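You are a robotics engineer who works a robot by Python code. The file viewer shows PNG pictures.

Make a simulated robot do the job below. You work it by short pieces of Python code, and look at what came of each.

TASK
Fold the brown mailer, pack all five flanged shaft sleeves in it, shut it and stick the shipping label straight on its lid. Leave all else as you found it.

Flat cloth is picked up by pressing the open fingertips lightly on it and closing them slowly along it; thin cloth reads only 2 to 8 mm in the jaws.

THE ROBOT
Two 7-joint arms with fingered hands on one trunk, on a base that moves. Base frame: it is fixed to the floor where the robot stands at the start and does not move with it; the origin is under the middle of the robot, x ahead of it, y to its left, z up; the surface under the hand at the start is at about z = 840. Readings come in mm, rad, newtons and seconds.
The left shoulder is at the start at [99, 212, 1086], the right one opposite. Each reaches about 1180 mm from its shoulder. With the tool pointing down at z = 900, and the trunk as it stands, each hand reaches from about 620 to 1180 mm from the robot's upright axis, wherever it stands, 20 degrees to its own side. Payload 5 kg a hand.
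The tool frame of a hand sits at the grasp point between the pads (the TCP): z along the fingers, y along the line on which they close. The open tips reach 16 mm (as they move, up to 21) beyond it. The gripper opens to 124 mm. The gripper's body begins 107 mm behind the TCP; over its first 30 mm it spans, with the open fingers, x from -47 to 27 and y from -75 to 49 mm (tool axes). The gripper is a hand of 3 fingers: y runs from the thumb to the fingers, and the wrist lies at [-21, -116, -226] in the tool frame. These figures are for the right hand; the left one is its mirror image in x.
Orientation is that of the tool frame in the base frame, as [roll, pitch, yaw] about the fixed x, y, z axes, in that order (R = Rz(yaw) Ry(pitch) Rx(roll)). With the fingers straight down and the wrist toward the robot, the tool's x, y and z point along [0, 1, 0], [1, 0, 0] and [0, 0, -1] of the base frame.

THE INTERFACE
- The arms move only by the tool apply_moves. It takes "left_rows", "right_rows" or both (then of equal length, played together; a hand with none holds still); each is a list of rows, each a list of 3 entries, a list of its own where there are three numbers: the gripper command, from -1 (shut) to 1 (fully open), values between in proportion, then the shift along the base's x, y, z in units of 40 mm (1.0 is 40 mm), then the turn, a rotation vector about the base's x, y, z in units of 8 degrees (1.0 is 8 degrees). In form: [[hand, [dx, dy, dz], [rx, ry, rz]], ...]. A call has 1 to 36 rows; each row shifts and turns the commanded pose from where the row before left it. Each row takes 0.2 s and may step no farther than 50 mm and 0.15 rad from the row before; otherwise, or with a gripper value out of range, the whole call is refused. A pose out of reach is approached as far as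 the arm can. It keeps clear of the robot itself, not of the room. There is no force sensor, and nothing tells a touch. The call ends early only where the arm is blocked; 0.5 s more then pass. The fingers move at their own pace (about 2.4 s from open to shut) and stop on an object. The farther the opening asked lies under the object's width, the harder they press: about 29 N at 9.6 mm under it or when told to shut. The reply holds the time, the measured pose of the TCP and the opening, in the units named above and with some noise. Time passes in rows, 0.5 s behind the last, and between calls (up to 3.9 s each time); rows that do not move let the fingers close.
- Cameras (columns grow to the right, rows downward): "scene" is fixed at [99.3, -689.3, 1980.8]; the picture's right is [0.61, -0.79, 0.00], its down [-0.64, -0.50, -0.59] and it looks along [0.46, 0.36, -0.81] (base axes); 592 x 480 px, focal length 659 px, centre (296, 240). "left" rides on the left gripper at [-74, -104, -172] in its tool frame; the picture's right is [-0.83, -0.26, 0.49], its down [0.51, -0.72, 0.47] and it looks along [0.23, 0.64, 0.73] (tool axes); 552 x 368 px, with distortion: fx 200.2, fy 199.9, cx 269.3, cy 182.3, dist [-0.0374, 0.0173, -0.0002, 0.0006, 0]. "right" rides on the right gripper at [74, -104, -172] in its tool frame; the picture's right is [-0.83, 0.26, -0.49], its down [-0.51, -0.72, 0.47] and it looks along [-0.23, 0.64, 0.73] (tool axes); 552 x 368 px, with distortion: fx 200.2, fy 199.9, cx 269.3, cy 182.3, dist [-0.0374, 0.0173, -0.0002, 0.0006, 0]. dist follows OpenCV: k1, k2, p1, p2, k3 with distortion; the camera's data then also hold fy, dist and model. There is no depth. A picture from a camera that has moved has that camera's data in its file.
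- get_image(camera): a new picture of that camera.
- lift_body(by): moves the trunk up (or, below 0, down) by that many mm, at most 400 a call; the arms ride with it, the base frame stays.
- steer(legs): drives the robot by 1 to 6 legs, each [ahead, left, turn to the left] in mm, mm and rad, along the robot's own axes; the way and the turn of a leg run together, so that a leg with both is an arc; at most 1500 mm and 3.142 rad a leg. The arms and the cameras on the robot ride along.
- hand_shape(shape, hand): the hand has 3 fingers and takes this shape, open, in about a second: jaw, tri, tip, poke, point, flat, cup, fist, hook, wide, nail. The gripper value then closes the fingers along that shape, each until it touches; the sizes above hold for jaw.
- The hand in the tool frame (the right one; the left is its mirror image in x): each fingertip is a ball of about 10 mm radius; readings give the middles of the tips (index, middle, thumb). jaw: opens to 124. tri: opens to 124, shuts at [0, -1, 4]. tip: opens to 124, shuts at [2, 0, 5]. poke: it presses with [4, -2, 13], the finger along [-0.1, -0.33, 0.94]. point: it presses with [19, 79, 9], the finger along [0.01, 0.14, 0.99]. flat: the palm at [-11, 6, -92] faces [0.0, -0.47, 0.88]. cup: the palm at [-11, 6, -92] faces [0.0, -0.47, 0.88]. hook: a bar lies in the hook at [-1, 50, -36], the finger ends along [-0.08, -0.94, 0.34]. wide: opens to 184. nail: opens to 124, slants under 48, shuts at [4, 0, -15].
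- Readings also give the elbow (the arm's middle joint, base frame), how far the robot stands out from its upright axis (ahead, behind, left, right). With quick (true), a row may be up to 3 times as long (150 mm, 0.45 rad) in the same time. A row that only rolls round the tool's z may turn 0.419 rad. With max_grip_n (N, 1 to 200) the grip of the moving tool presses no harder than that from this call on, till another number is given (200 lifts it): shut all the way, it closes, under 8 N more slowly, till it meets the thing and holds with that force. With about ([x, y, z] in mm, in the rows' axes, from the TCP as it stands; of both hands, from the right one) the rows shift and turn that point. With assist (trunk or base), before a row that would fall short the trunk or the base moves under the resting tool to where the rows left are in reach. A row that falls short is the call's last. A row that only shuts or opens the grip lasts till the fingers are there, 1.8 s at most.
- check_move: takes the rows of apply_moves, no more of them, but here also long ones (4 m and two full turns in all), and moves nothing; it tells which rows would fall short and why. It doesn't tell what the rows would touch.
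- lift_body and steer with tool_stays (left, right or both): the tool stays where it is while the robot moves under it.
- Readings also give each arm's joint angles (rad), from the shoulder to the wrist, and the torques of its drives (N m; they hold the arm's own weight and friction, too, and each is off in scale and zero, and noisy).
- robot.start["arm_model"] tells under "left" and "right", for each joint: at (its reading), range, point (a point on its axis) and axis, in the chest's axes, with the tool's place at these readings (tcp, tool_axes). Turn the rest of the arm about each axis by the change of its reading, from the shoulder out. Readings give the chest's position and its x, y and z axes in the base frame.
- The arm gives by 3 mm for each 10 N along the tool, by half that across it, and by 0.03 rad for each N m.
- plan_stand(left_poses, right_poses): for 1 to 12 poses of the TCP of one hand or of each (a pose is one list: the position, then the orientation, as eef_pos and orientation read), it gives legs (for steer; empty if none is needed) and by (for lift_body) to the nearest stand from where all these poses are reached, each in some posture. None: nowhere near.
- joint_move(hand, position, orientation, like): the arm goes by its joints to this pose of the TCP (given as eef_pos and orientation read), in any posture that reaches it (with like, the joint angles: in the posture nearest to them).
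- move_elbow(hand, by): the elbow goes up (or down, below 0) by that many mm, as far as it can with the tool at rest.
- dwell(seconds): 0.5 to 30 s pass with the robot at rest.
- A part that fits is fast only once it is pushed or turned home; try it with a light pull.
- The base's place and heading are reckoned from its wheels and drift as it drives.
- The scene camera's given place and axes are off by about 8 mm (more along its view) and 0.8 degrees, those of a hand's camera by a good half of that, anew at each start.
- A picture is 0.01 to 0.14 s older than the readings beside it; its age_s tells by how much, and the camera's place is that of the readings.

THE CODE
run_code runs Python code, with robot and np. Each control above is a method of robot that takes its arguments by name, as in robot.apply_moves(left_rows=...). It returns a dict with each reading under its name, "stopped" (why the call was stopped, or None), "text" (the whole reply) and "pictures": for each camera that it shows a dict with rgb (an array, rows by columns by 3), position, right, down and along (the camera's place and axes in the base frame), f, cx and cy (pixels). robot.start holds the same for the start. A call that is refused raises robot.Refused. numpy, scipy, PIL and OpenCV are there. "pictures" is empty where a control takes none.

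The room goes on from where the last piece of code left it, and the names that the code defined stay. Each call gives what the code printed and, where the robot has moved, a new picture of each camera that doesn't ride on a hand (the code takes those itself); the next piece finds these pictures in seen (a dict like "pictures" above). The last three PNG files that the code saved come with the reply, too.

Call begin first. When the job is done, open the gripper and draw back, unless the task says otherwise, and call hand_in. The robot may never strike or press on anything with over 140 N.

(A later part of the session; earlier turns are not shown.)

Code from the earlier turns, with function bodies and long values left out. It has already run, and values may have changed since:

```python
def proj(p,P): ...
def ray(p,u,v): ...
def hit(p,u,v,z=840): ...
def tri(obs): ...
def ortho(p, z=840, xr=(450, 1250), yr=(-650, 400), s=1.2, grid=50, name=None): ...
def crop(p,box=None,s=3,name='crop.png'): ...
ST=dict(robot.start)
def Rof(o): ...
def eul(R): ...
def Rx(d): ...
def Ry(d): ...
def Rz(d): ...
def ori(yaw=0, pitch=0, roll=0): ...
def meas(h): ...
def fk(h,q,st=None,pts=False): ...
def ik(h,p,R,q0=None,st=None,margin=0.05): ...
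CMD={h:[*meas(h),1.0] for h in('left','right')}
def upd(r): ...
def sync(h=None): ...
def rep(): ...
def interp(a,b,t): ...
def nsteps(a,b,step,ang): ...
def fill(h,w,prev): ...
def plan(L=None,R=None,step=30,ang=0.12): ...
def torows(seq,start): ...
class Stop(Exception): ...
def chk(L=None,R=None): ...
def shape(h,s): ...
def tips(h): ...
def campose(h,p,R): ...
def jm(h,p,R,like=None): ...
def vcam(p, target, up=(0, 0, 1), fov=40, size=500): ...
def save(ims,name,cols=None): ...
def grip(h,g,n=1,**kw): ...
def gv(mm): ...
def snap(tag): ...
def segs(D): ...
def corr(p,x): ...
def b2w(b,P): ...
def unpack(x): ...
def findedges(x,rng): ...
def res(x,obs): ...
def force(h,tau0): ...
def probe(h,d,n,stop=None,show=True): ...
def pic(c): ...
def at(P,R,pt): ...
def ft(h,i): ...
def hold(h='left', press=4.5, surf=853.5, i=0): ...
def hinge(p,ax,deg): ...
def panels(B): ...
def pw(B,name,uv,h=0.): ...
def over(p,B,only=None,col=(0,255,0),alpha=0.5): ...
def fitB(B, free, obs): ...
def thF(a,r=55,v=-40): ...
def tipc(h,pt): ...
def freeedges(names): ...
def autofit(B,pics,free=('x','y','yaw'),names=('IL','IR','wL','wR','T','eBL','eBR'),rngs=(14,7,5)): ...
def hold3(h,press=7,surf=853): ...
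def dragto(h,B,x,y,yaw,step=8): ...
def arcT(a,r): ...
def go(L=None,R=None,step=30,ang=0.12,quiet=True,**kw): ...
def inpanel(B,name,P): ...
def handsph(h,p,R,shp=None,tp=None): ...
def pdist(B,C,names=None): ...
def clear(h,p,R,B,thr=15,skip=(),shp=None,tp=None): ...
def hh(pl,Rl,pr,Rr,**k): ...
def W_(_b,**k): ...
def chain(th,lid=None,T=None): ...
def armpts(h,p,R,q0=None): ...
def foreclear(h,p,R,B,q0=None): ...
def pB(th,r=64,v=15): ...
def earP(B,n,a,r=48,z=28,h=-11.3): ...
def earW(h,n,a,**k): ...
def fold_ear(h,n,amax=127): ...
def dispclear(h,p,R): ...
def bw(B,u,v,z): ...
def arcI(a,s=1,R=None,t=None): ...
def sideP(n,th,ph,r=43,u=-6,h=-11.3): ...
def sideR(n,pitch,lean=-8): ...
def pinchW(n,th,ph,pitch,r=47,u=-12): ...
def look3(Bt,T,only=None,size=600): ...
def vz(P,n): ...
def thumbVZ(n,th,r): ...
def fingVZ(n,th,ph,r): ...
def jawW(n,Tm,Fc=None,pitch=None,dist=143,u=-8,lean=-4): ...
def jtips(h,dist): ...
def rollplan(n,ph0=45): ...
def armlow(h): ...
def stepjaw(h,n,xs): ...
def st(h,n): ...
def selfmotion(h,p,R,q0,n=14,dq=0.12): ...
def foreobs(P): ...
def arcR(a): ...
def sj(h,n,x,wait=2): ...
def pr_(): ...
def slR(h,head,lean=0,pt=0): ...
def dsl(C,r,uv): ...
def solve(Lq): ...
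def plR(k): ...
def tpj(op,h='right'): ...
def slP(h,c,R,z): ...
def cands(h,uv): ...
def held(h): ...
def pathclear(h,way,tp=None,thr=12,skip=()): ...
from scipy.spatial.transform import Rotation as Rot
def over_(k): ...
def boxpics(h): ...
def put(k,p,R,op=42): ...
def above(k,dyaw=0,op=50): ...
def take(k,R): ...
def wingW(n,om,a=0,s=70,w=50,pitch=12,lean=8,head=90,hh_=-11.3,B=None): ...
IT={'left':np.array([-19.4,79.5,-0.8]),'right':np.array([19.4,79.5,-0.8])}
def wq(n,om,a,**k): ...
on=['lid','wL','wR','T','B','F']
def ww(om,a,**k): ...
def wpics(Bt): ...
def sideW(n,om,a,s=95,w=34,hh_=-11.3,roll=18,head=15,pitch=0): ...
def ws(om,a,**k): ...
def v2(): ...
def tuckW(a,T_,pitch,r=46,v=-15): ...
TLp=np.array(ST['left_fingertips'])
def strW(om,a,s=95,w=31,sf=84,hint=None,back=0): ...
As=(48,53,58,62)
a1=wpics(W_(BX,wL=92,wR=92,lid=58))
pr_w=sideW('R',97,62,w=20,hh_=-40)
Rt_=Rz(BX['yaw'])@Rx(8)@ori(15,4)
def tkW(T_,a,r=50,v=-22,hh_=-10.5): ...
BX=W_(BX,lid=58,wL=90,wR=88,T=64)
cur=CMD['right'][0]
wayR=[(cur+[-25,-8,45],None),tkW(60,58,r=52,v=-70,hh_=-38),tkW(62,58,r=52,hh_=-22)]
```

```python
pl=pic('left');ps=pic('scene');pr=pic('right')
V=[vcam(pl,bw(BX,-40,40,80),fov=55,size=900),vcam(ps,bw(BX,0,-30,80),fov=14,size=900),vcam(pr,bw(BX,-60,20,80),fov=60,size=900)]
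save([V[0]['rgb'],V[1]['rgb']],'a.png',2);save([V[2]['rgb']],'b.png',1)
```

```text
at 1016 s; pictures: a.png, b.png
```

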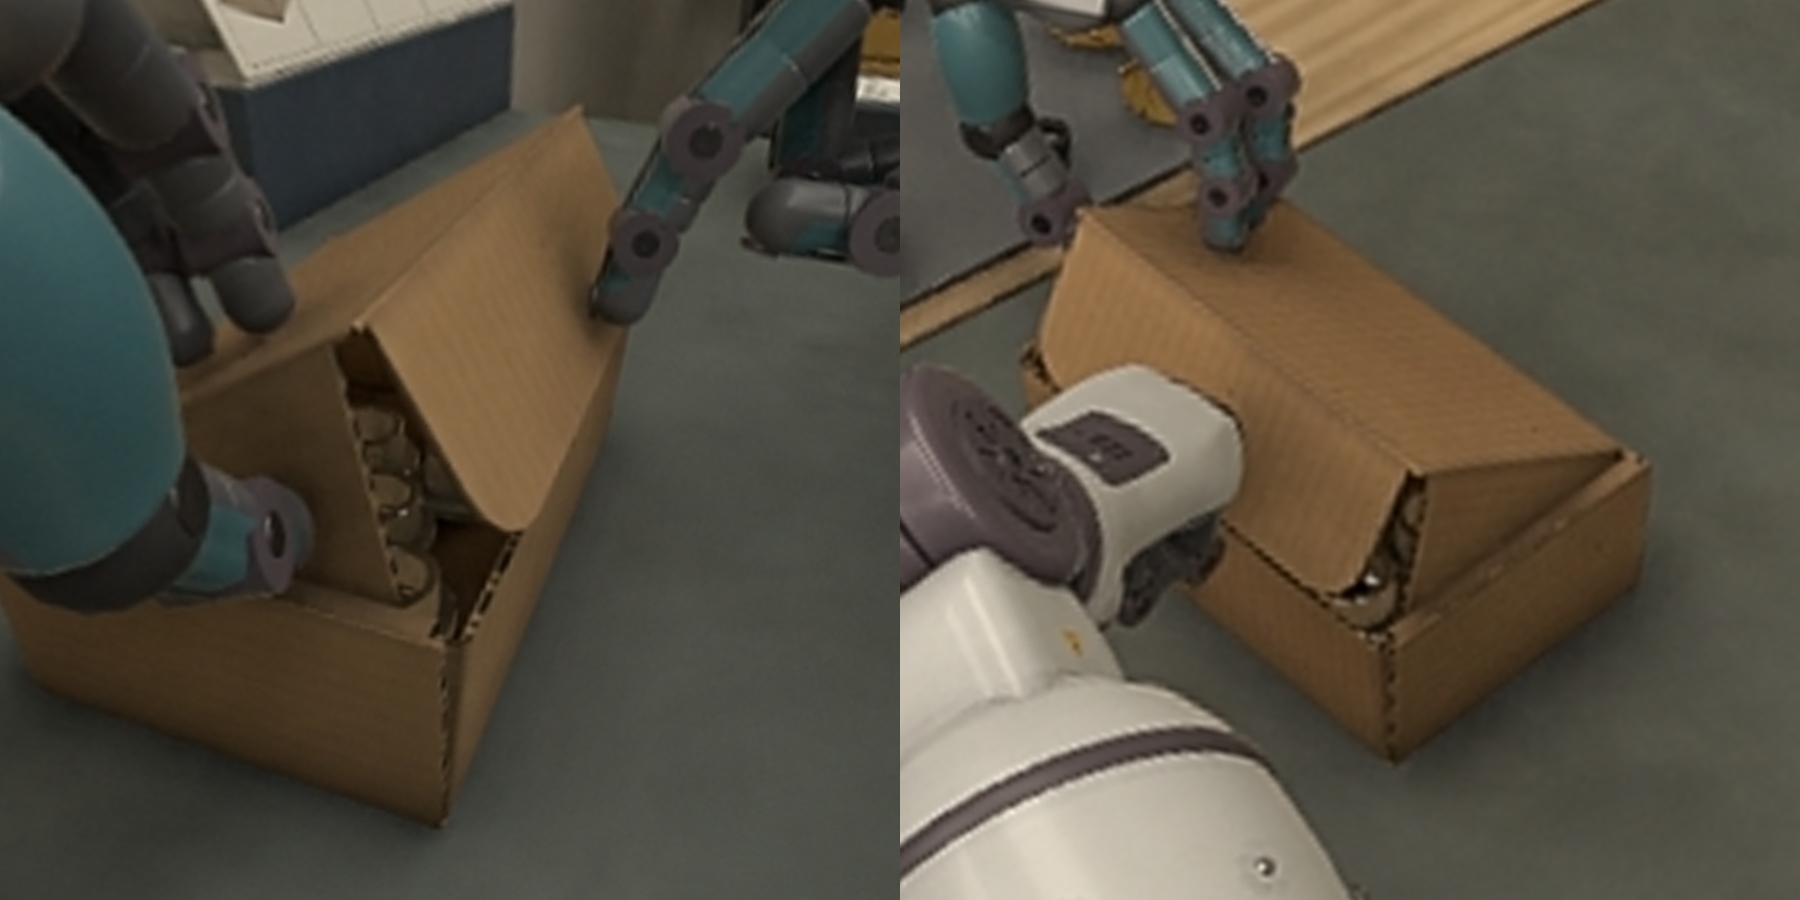

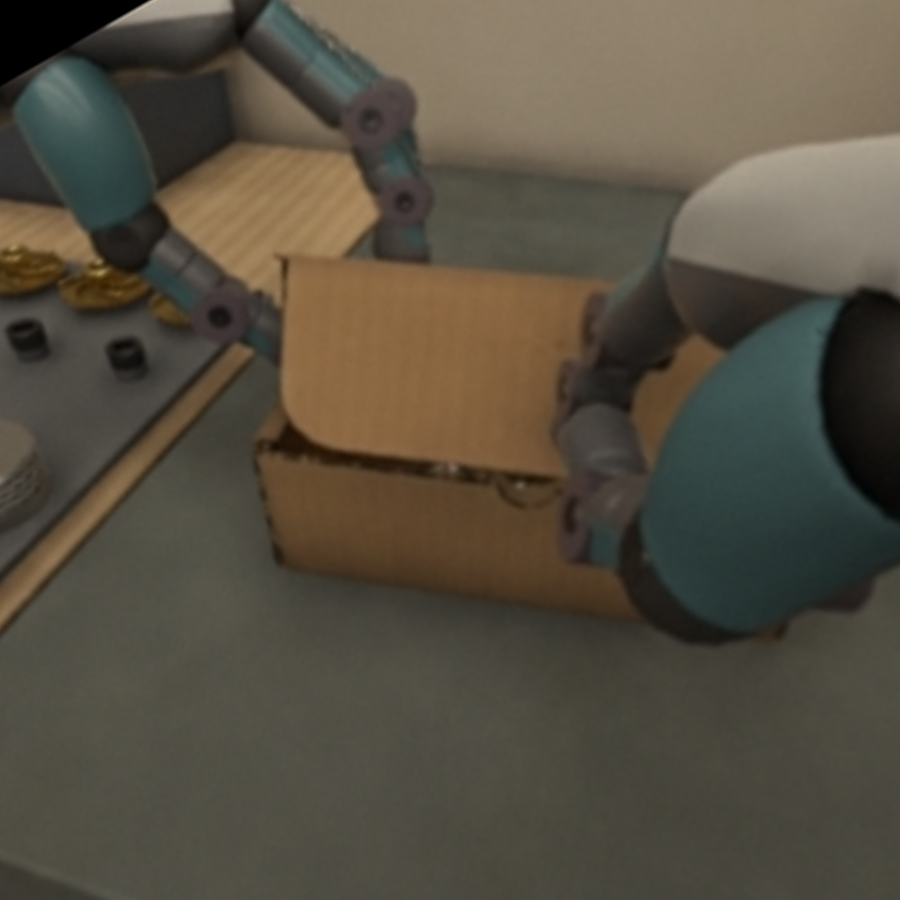

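```python
obs=[(V[0],'SL',(-70,109.5),(445,822)),(V[0],'SL',(-70,181),(447,646)),(V[0],'T',(275.6,93.5),(365,328)),(V[0],'T',(275.6,-93.5),(580,110)),(V[0],'wL',(247,162),(398,603)),(V[0],'T',(343,73),(522,527)),
(V[1],'SR',(-70,-109.5),(496,758)),(V[1],'SR',(-70,-181),(492,647)),(V[1],'SR',(70,-181),(748,464)),(V[1],'T',(275.6,-93.5),(510,473)),(V[1],'T',(275.6,93.5),(187,213)),(V[1],'T',(343,-73),(425,592)),
(V[2],'SL',(-70,109.5),(280,560)),(V[2],'SL',(-70,181),(258,449)),(V[2],'T',(275.6,93.5),(288,260)),(V[2],'T',(343,73),(325,447))]
B3=fitB(W_(BX,T=90),['x','y','yaw','lid','T','B'],obs)
save([over(v,B3,on+['SL','SR']) for v in V[:2]],'a.png',2)
print(np.round(inpanel(B3,'T',tips('right')[0]),1),np.round(inpanel(B3,'lid',tips('left')[0]),1),np.round(inpanel(B3,'bot',pw(B3,'T',(343,0))),1))
```

```text
{'x': 713.8, 'y': 129.4, 'yaw': 6.9, 'lid': 59.8, 'T': 93.7, 'B': 90.2} res [-0.1  3.3 -3.1 -0.1  0.2 -0.3 -4.4  4.7  0.6 -6.2 -2.3 -0.4  0.1 10.9  5.8  4.1  3.7 -1.   3.8 -0.5 -6.1  7.7 -7.4  0.3 -4.6  3.9 -8.6 -6.7 -4.3 -2.5  5.9
 -0.6]
[320.9 -15.  -19.3] [229.8  61.8 -10. ] [-77.   -0.   80.4]
at 1016 s; pictures: a.png
```

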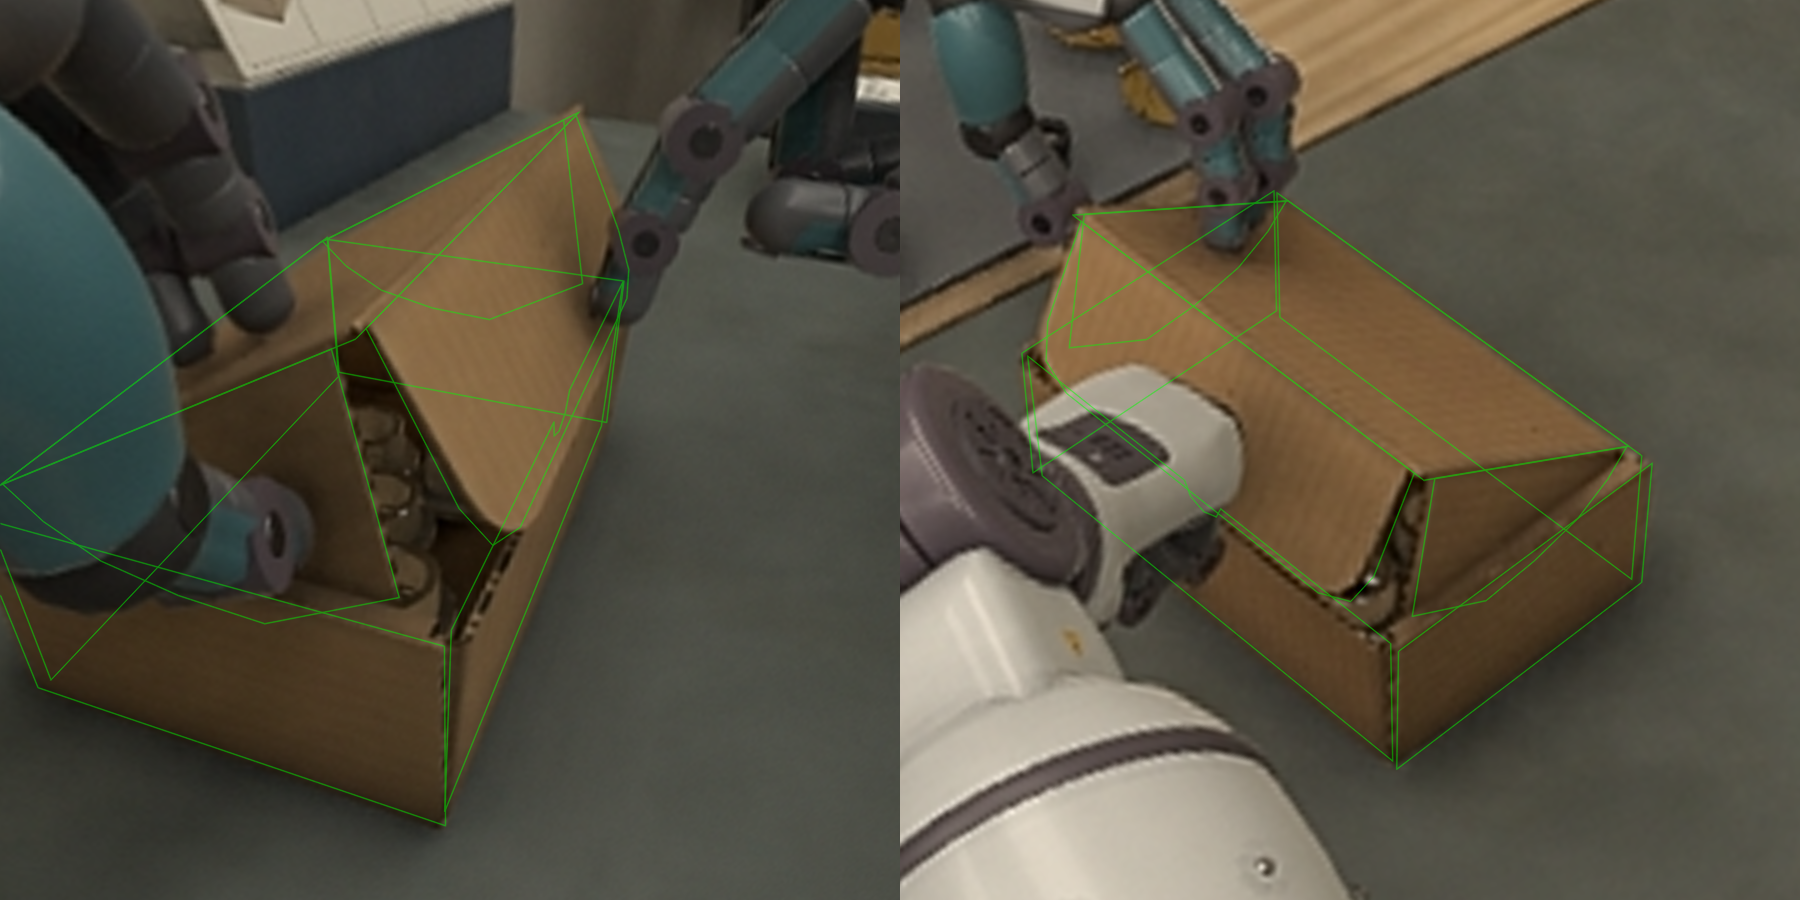

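```python
BX=B3;Rt_=Rz(BX['yaw'])@Rx(8)@ori(12,4)
print(hh(CMD['left'][0],CMD['left'][1],*tkW(105,60,57,28,-18)),np.round(inpanel(BX,'bot',tkW(105,60,57,28,-18)[0]+Rt_@IT['right']),1))
go(R=[tkW(72,59.8,50,-15,-19),tkW(72,59.8,59,28,-19)],step=25)
go(R=[tkW(85,59.8,59,28,-19),tkW(96,59.8,58,28,-19),tkW(106,59.8,57,28,-19)],step=16)
pl=pic('left');ps=pic('scene');pr=pic('right')
V=[vcam(pl,bw(BX,-40,40,80),fov=55,size=900),vcam(ps,bw(BX,0,-30,80),fov=14,size=900),vcam(pr,bw(BX,-60,20,80),fov=60,size=900)]
Bt=W_(BX,T=104);save([over(v,Bt,['T','F','SL','SR']) for v in V[:2]],'a.png',2)
```

```text
t0/f0:73 [-79.3  28.   89.9]
at 1019 s; pictures: scene, a.png
```

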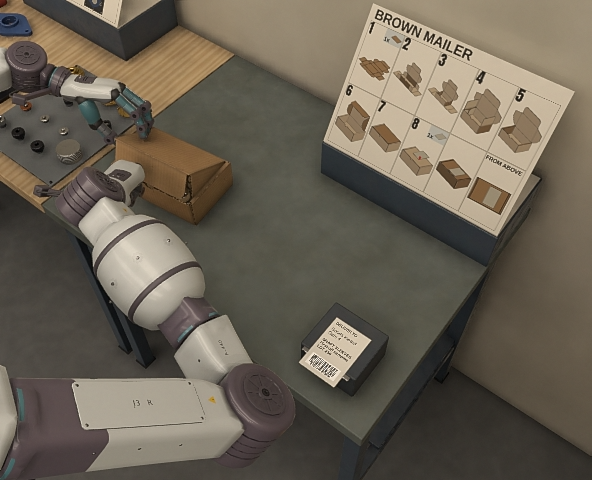

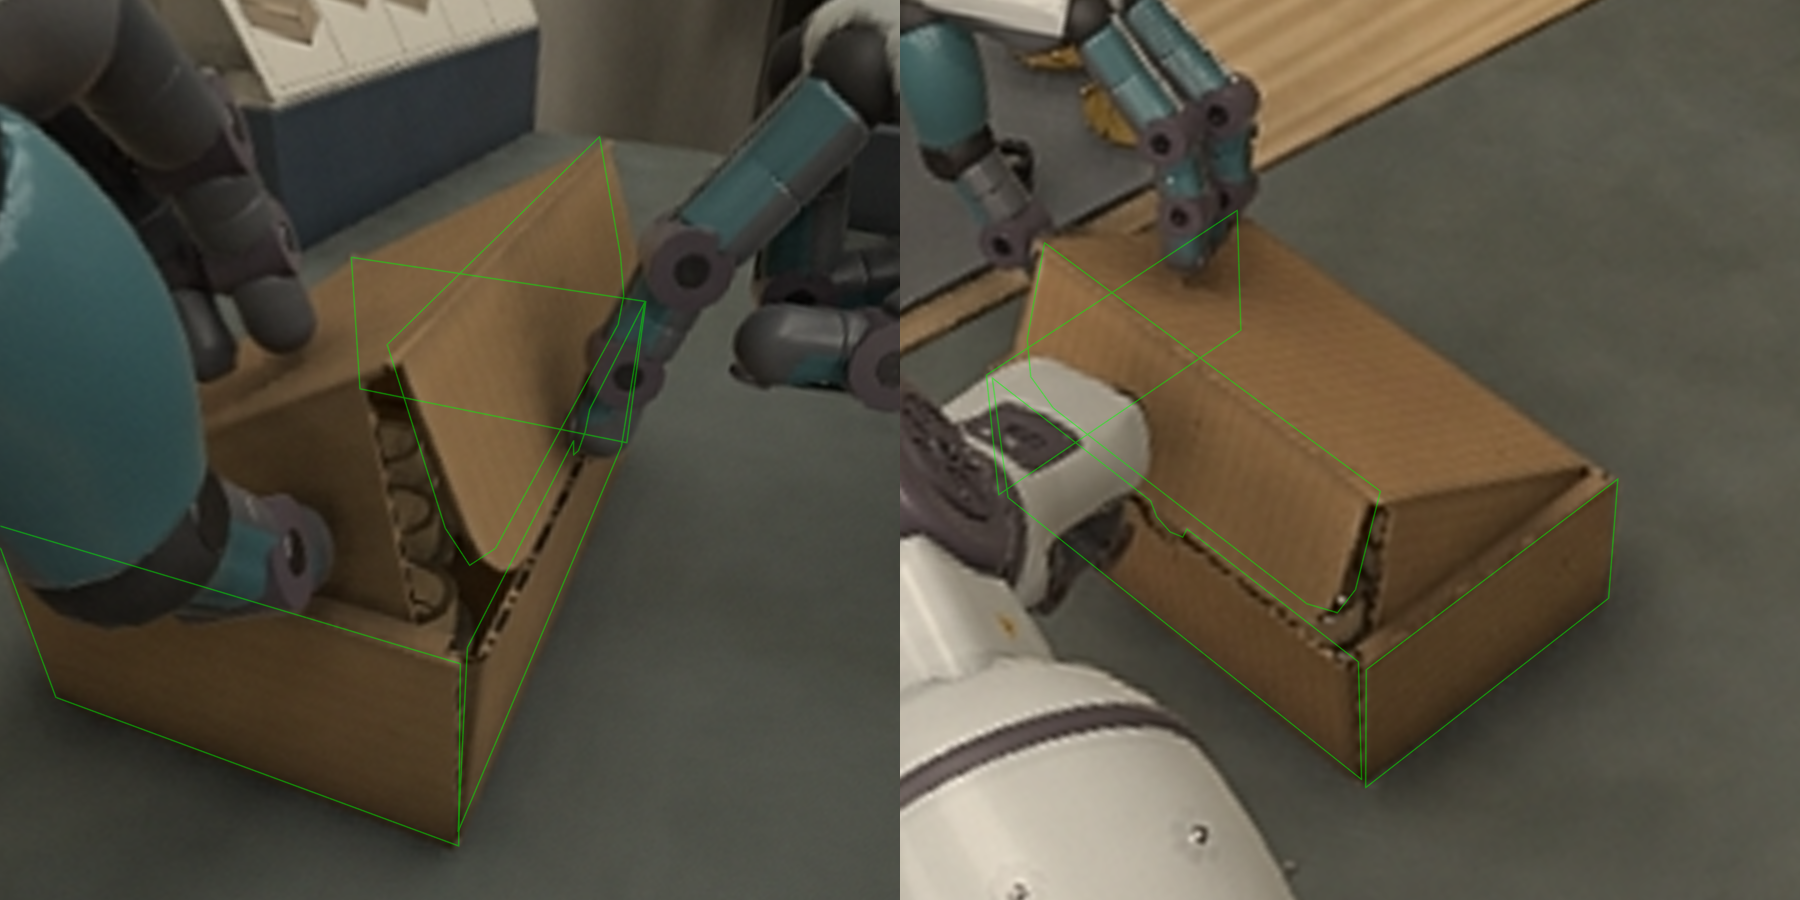

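```python
save([vcam(pl,bw(BX,-68,65,75),fov=22,size=640)['rgb'],vcam(ps,bw(BX,-68,-55,75),fov=5,size=640)['rgb'],vcam(pr,bw(BX,-68,70,75),fov=25,size=640)['rgb']],'a.png',3)
print(np.round(inpanel(BX,'bot',tips('right')[0]),1),np.round(inpanel(BX,'bot',pl['position']),1))
```

```text
[-81.5  26.5  90.6] [-118.9  238.7  221.1]
at 1019 s; pictures: a.png
```

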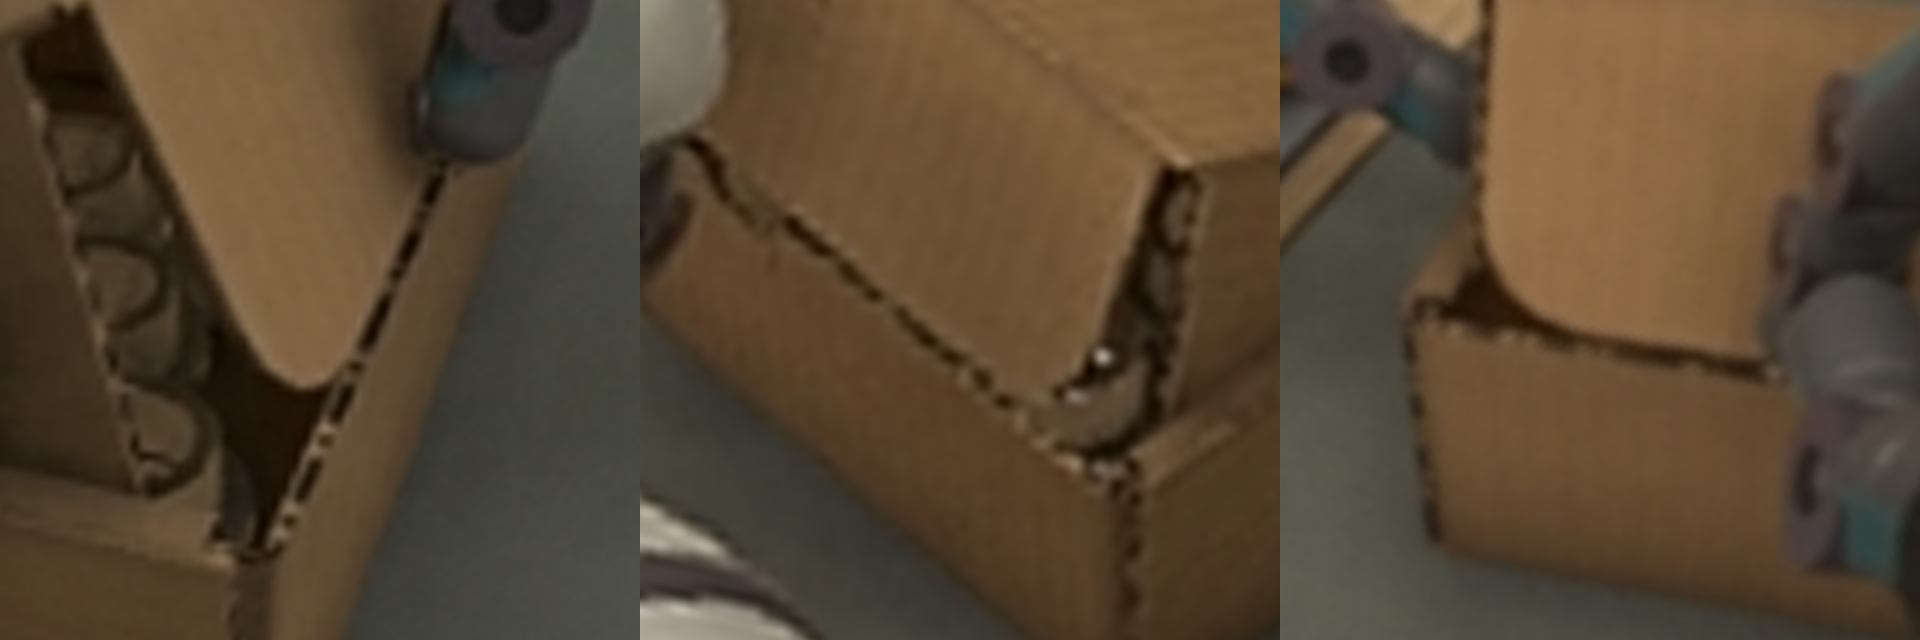

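```python
ub=Rz(BX['yaw'])@np.array([1,0,0.])
go(R=[(CMD['right'][0]+4*ub+[0,0,-1],)],step=4)
R_a=CMD['left'][1].copy();R_b=Rz(BX['yaw'])@Ry(-3)@ori(-85,-3)
rv=Rot.from_matrix(R_b@R_a.T).as_rotvec()
def lidW(a,t,s=87,v=62): R=Rot.from_rotvec(rv*t).as_matrix()@R_a;return (at(pw(W_(BX,lid=a),'lid',(142.6+s,v),-10),R,TLp[0]),R)
for a,t in((60,0),(63,.2),(68,.4),(72,.7),(76,1)):
    p,R=lidW(a,t);print(a,np.round(inpanel(BX,'bot',p+R@TLp[2])),clear('left',p,R,W_(BX,lid=a),thr=5),hh(p,R,CMD['right'][0],CMD['right'][1]))
go(L=[lidW(61,.15),lidW(64,.3),lidW(68,.45)],step=8,ang=0.12)
pl=pic('left');ps=pic('scene');pr=pic('right')
save([vcam(pl,bw(BX,-58,55,80),fov=40,size=640)['rgb'],vcam(ps,bw(BX,-38,-25,75),fov=11,size=640)['rgb'],vcam(pr,bw(BX,-68,50,75),fov=40,size=640)['rgb']],'a.png',3)
```

```text
60 [-28. 109.  95.] ['t0-lid:-1', 't1-lid:1', 't2-wL:-1'] t0/f0:71
63 [-25. 115.  97.] ['t0-lid:-1', 't1-lid:3'] t0/f0:68
68 [-23. 120.  97.] ['t0-lid:-1', 't1-lid:3'] t0/t0:63
72 [-17. 124. 103.] ['t0-lid:-1', 't1-lid:4'] t0/t0:59
76 [-12. 124. 110.] ['t0-lid:-1'] f0/f0:55
at 1021 s; pictures: scene, a.png
```

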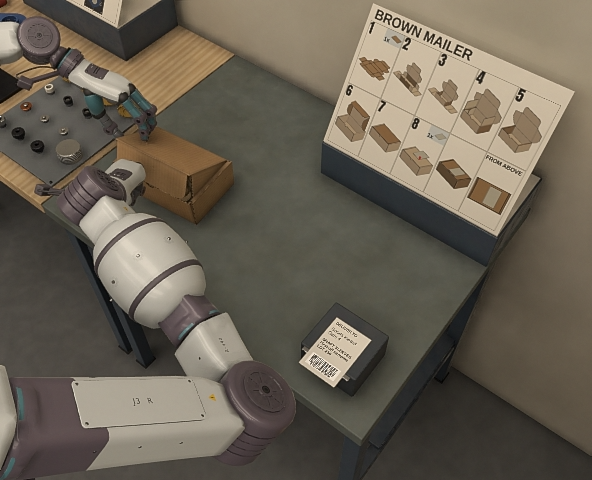

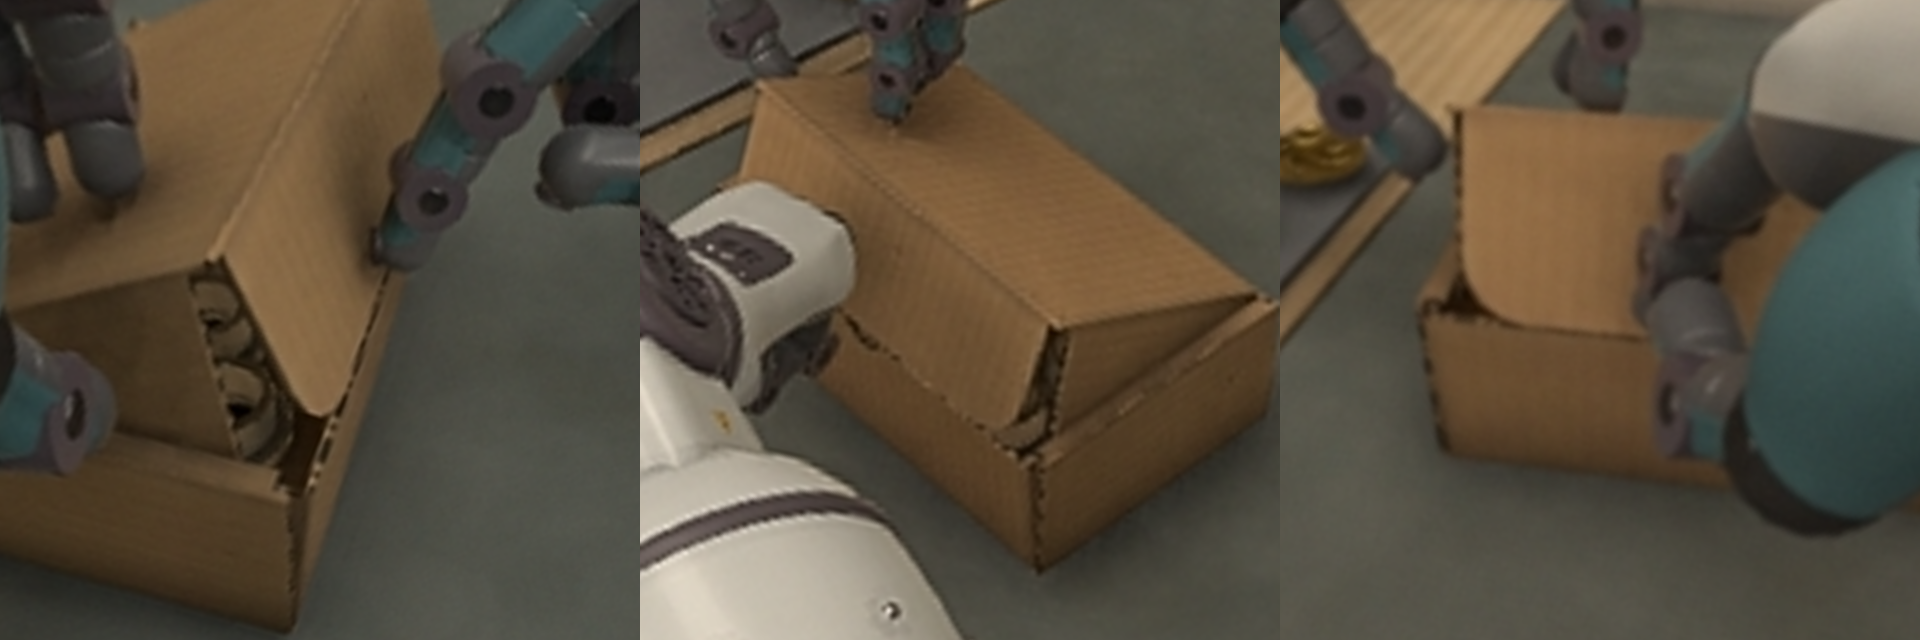

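```python
print('L err',(meas('left')[0]-CMD['left'][0]).round(1),'R err',(meas('right')[0]-CMD['right'][0]).round(1),np.round(inpanel(BX,'bot',tips('right')[0]),1),np.round(inpanel(BX,'bot',tips('left')[0]),1))
go(R=[(CMD['right'][0]+5*ub,)],step=3)
print('L err',(meas('left')[0]-CMD['left'][0]).round(1),'R err',(meas('right')[0]-CMD['right'][0]).round(1),np.round(inpanel(BX,'bot',tips('right')[0]),1),np.round(inpanel(BX,'bot',tips('left')[0]),1))
pl=pic('left');ps=pic('scene');pr=pic('right')
save([vcam(pl,bw(BX,-58,55,80),fov=40,size=640)['rgb'],vcam(ps,bw(BX,-38,-25,75),fov=11,size=640)['rgb'],vcam(pr,bw(BX,-68,50,75),fov=40,size=640)['rgb']],'a.png',3)
```

```text
L err [4.2 0.7 6.8] R err [0.2 1.4 0.9] [-75.9  28.4  91.3] [ -2.7  58.5 124.3]
L err [ 4.1 -0.3  7.8] R err [-0.8  1.1  2.4] [-75.7  28.7  90.5] [ -2.6  59.5 124.2]
at 1022 s; pictures: scene, a.png
```

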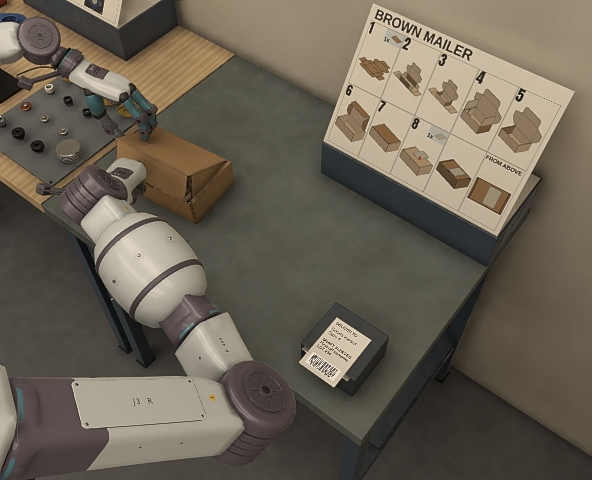

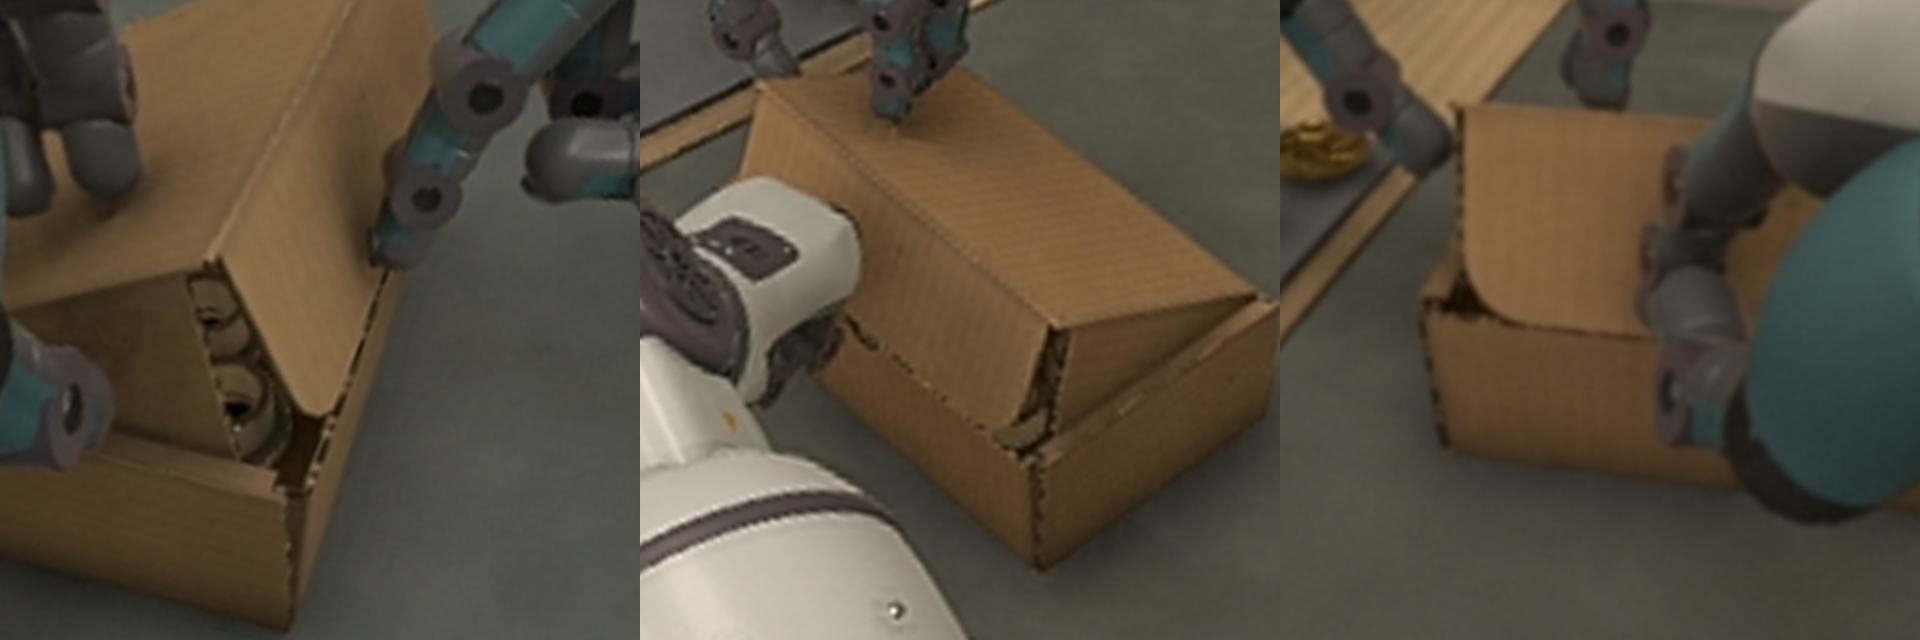

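```python
def s_(): print('L err',(meas('left')[0]-CMD['left'][0]).round(1),'R err',(meas('right')[0]-CMD['right'][0]).round(1),np.round(inpanel(BX,'bot',tips('right')[0]),1),np.round(inpanel(BX,'bot',tips('left')[0]),1))
for a in(66.5,65,63.8):
    go(L=[lidW(a,.45),lidW(a,.45)],step=3);s_()
    if inpanel(BX,'bot',tips('right')[0])[0]>-73: break
pl=pic('left');ps=pic('scene');pr=pic('right')
save([vcam(pl,bw(BX,-58,55,80),fov=40,size=640)['rgb'],vcam(ps,bw(BX,-38,-25,75),fov=11,size=640)['rgb'],vcam(pr,bw(BX,-68,50,75),fov=40,size=640)['rgb']],'a.png',3)
```

```text
L err [ 3.4 -1.1  6.8] R err [-1.2  0.9  2.2] [-76.2  28.6  90.3] [ -5.2  59.6 125.5]
L err [0.6 0.6 0.5] R err [-0.1  1.1  1.3] [-69.5  28.8  92. ] [ -8.2  70.  119.6]
at 1024 s; pictures: scene, a.png
```

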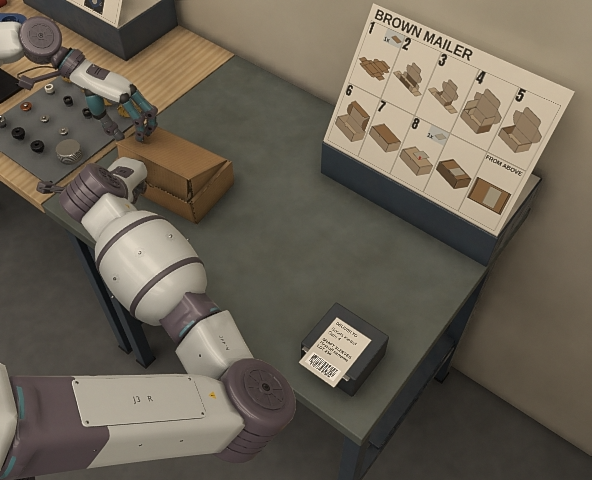

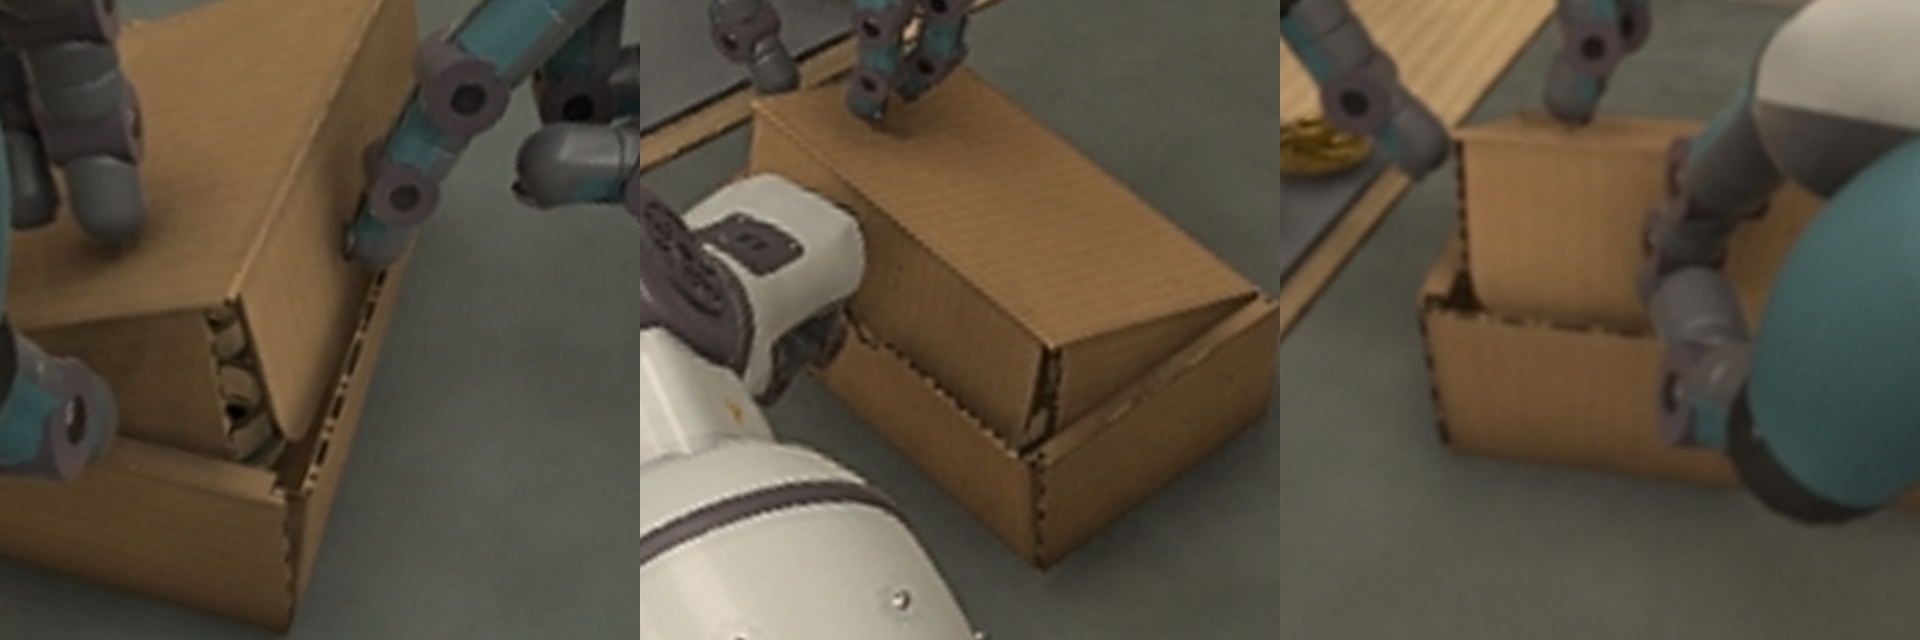

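```python
BX=W_(BX,x=BX['x']+2.5,B=89)
go(L=[lidW(71,.6)],R=[(CMD['right'][0]-12*ub,)],step=6)
go(R=[(CMD['right'][0]-25*ub+[0,-70,45],)],step=25)
tl0=np.array(ST['left_joint torques'])
for x in[(76,.9,95,52),(82,1,102,38),(87,1,108,26),(90.5,1,110,22)]:
    go(L=[lidW(*x)],step=9,ang=0.12);print(x,force('left',tl0).round(1),(meas('left')[0]-CMD['left'][0]).round(1),[np.round(inpanel(BX,'bot',t),1).tolist() for t in tips('left')])
    if (meas('left')[0]-CMD['left'][0])[2]>6: break
pl=pic('left');ps=pic('scene');pr=pic('right')
save([vcam(pl,bw(BX,-20,20,70),fov=60,size=640)['rgb'],vcam(ps,bw(BX,0,0,60),fov=13,size=640)['rgb'],vcam(pr,bw(BX,-30,10,60),fov=55,size=640)['rgb']],'a.png',3)
```

```text
(76, 0.9, 95, 52) [-0.8  2.2 -0.6] [1.8 0.2 0.8] [[-17.5, 52.2, 110.0], [5.9, 54.8, 109.4], [-17.6, 113.6, 110.7]]
(82, 1, 102, 38) [-2.2  2.6 -0.6] [ 1.2 -0.8  0.8] [[-30.0, 35.1, 100.2], [-4.7, 38.9, 101.9], [-25.8, 98.5, 106.5]]
(87, 1, 108, 26) [-2.5  2.4 -0.8] [ 1.7 -1.4 -0.1] [[-36.1, 22.6, 91.3], [-12.1, 26.3, 92.3], [-33.3, 85.8, 97.4]]
(90.5, 1, 110, 22) [-2.6  3.4 -0.4] [2.2 0.4 1.1] [[-38.1, 20.8, 86.4], [-14.2, 24.0, 87.0], [-35.4, 83.5, 92.1]]
at 1031 s; pictures: scene, a.png
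```

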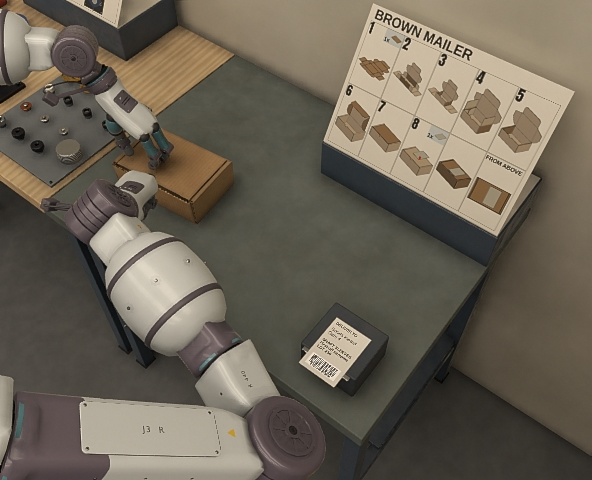

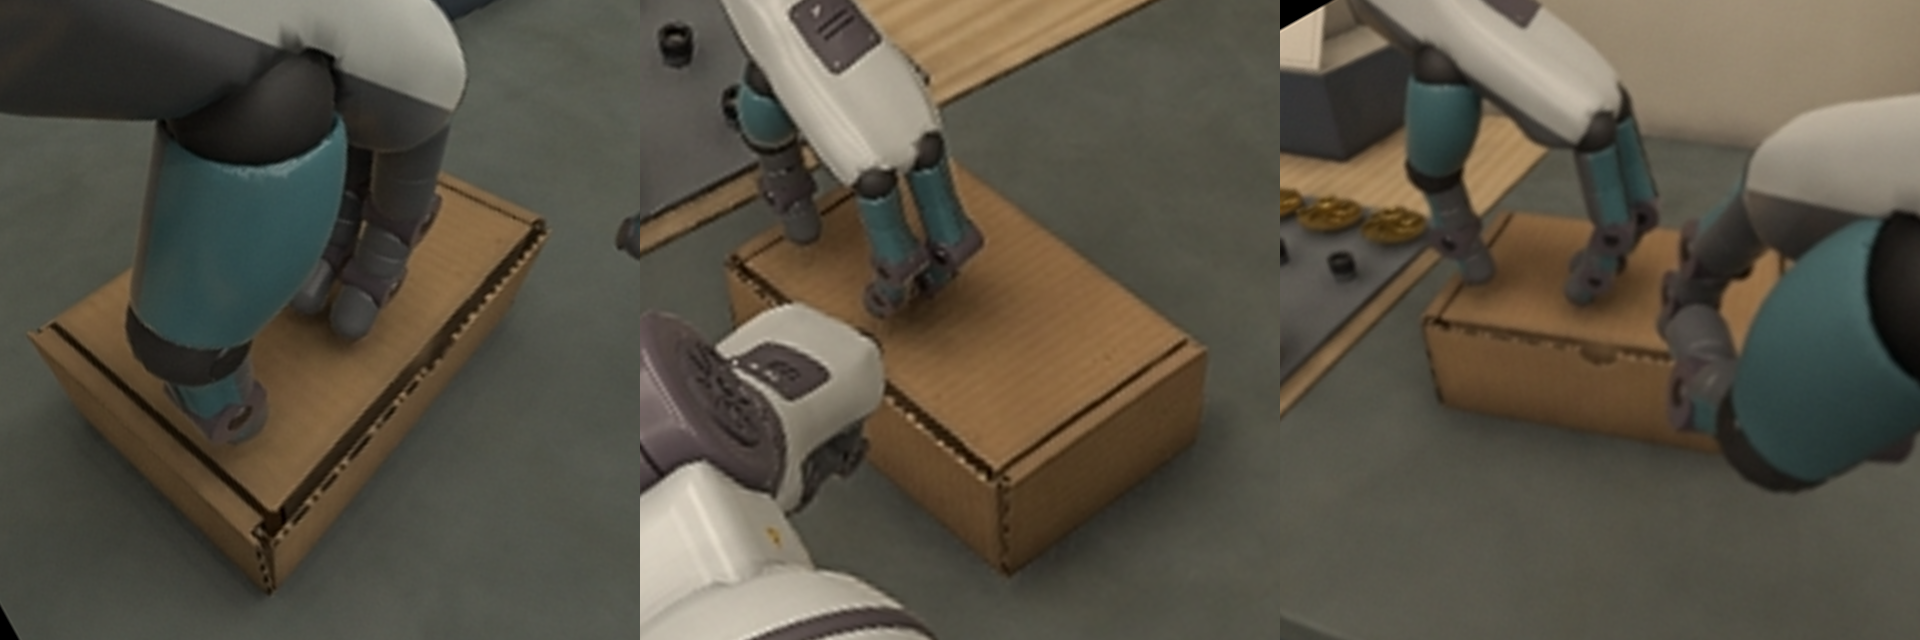

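```python
tl0=np.array(ST['left_joint torques']);p=CMD['left'][0].copy()
for dz in(3,6,9,12,15):
    go(L=[(p-[0,0,dz],)],step=3);F=force('left',tl0);print(dz,F.round(1),(meas('left')[0]-CMD['left'][0]).round(1),[np.round(inpanel(BX,'bot',t),1).tolist() for t in tips('left')])
    if F[2]>9: break
def three(): return [vcam(pic('left'),bw(BX,-20,20,70),fov=60,size=640)['rgb'],vcam(pic('scene'),bw(BX,0,0,60),fov=13,size=640)['rgb'],vcam(pic('right'),bw(BX,-30,10,60),fov=55,size=640)['rgb']]
a1=three()
upd(robot.dwell(seconds=15))
go(L=[(p+[0,0,4],)],step=4);go(L=[(p+[0,0,16],)],step=6);upd(robot.dwell(seconds=4))
print([np.round(inpanel(BX,'bot',t),1).tolist() for t in tips('left')])
save(a1+three(),'a.png',3)
```

```text
3 [-0.  -1.2  0.5] [ 2.1 -0.1  0.8] [[-37.9, 20.7, 83.3], [-14.3, 23.6, 83.7], [-35.6, 83.0, 88.8]]
6 [ 0.3 -0.8  0.1] [ 0.5 -1.4  1.8] [[-39.0, 20.2, 80.0], [-16.1, 22.4, 81.8], [-37.3, 81.9, 86.7]]
9 [ 0.6 -1.6  3.8] [ 2.5 -0.3  5.4] [[-36.9, 21.0, 80.6], [-14.0, 23.2, 82.5], [-35.2, 82.8, 87.2]]
12 [ 1.5 -1.7  7. ] [ 1.6 -1.5  6.4] [[-40.0, 19.9, 80.4], [-15.0, 22.2, 80.7], [-36.3, 81.7, 85.1]]
15 [ 1.9 -1.6 12.4] [ 1.8 -1.7  9.6] [[-38.8, 20.5, 80.8], [-14.8, 21.9, 81.1], [-36.1, 81.5, 85.0]]
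[[-38.7, 23.7, 100.8], [-15.8, 25.5, 101.6], [-37.0, 85.0, 106.6]]
at 1056 s; pictures: scene, a.png
```

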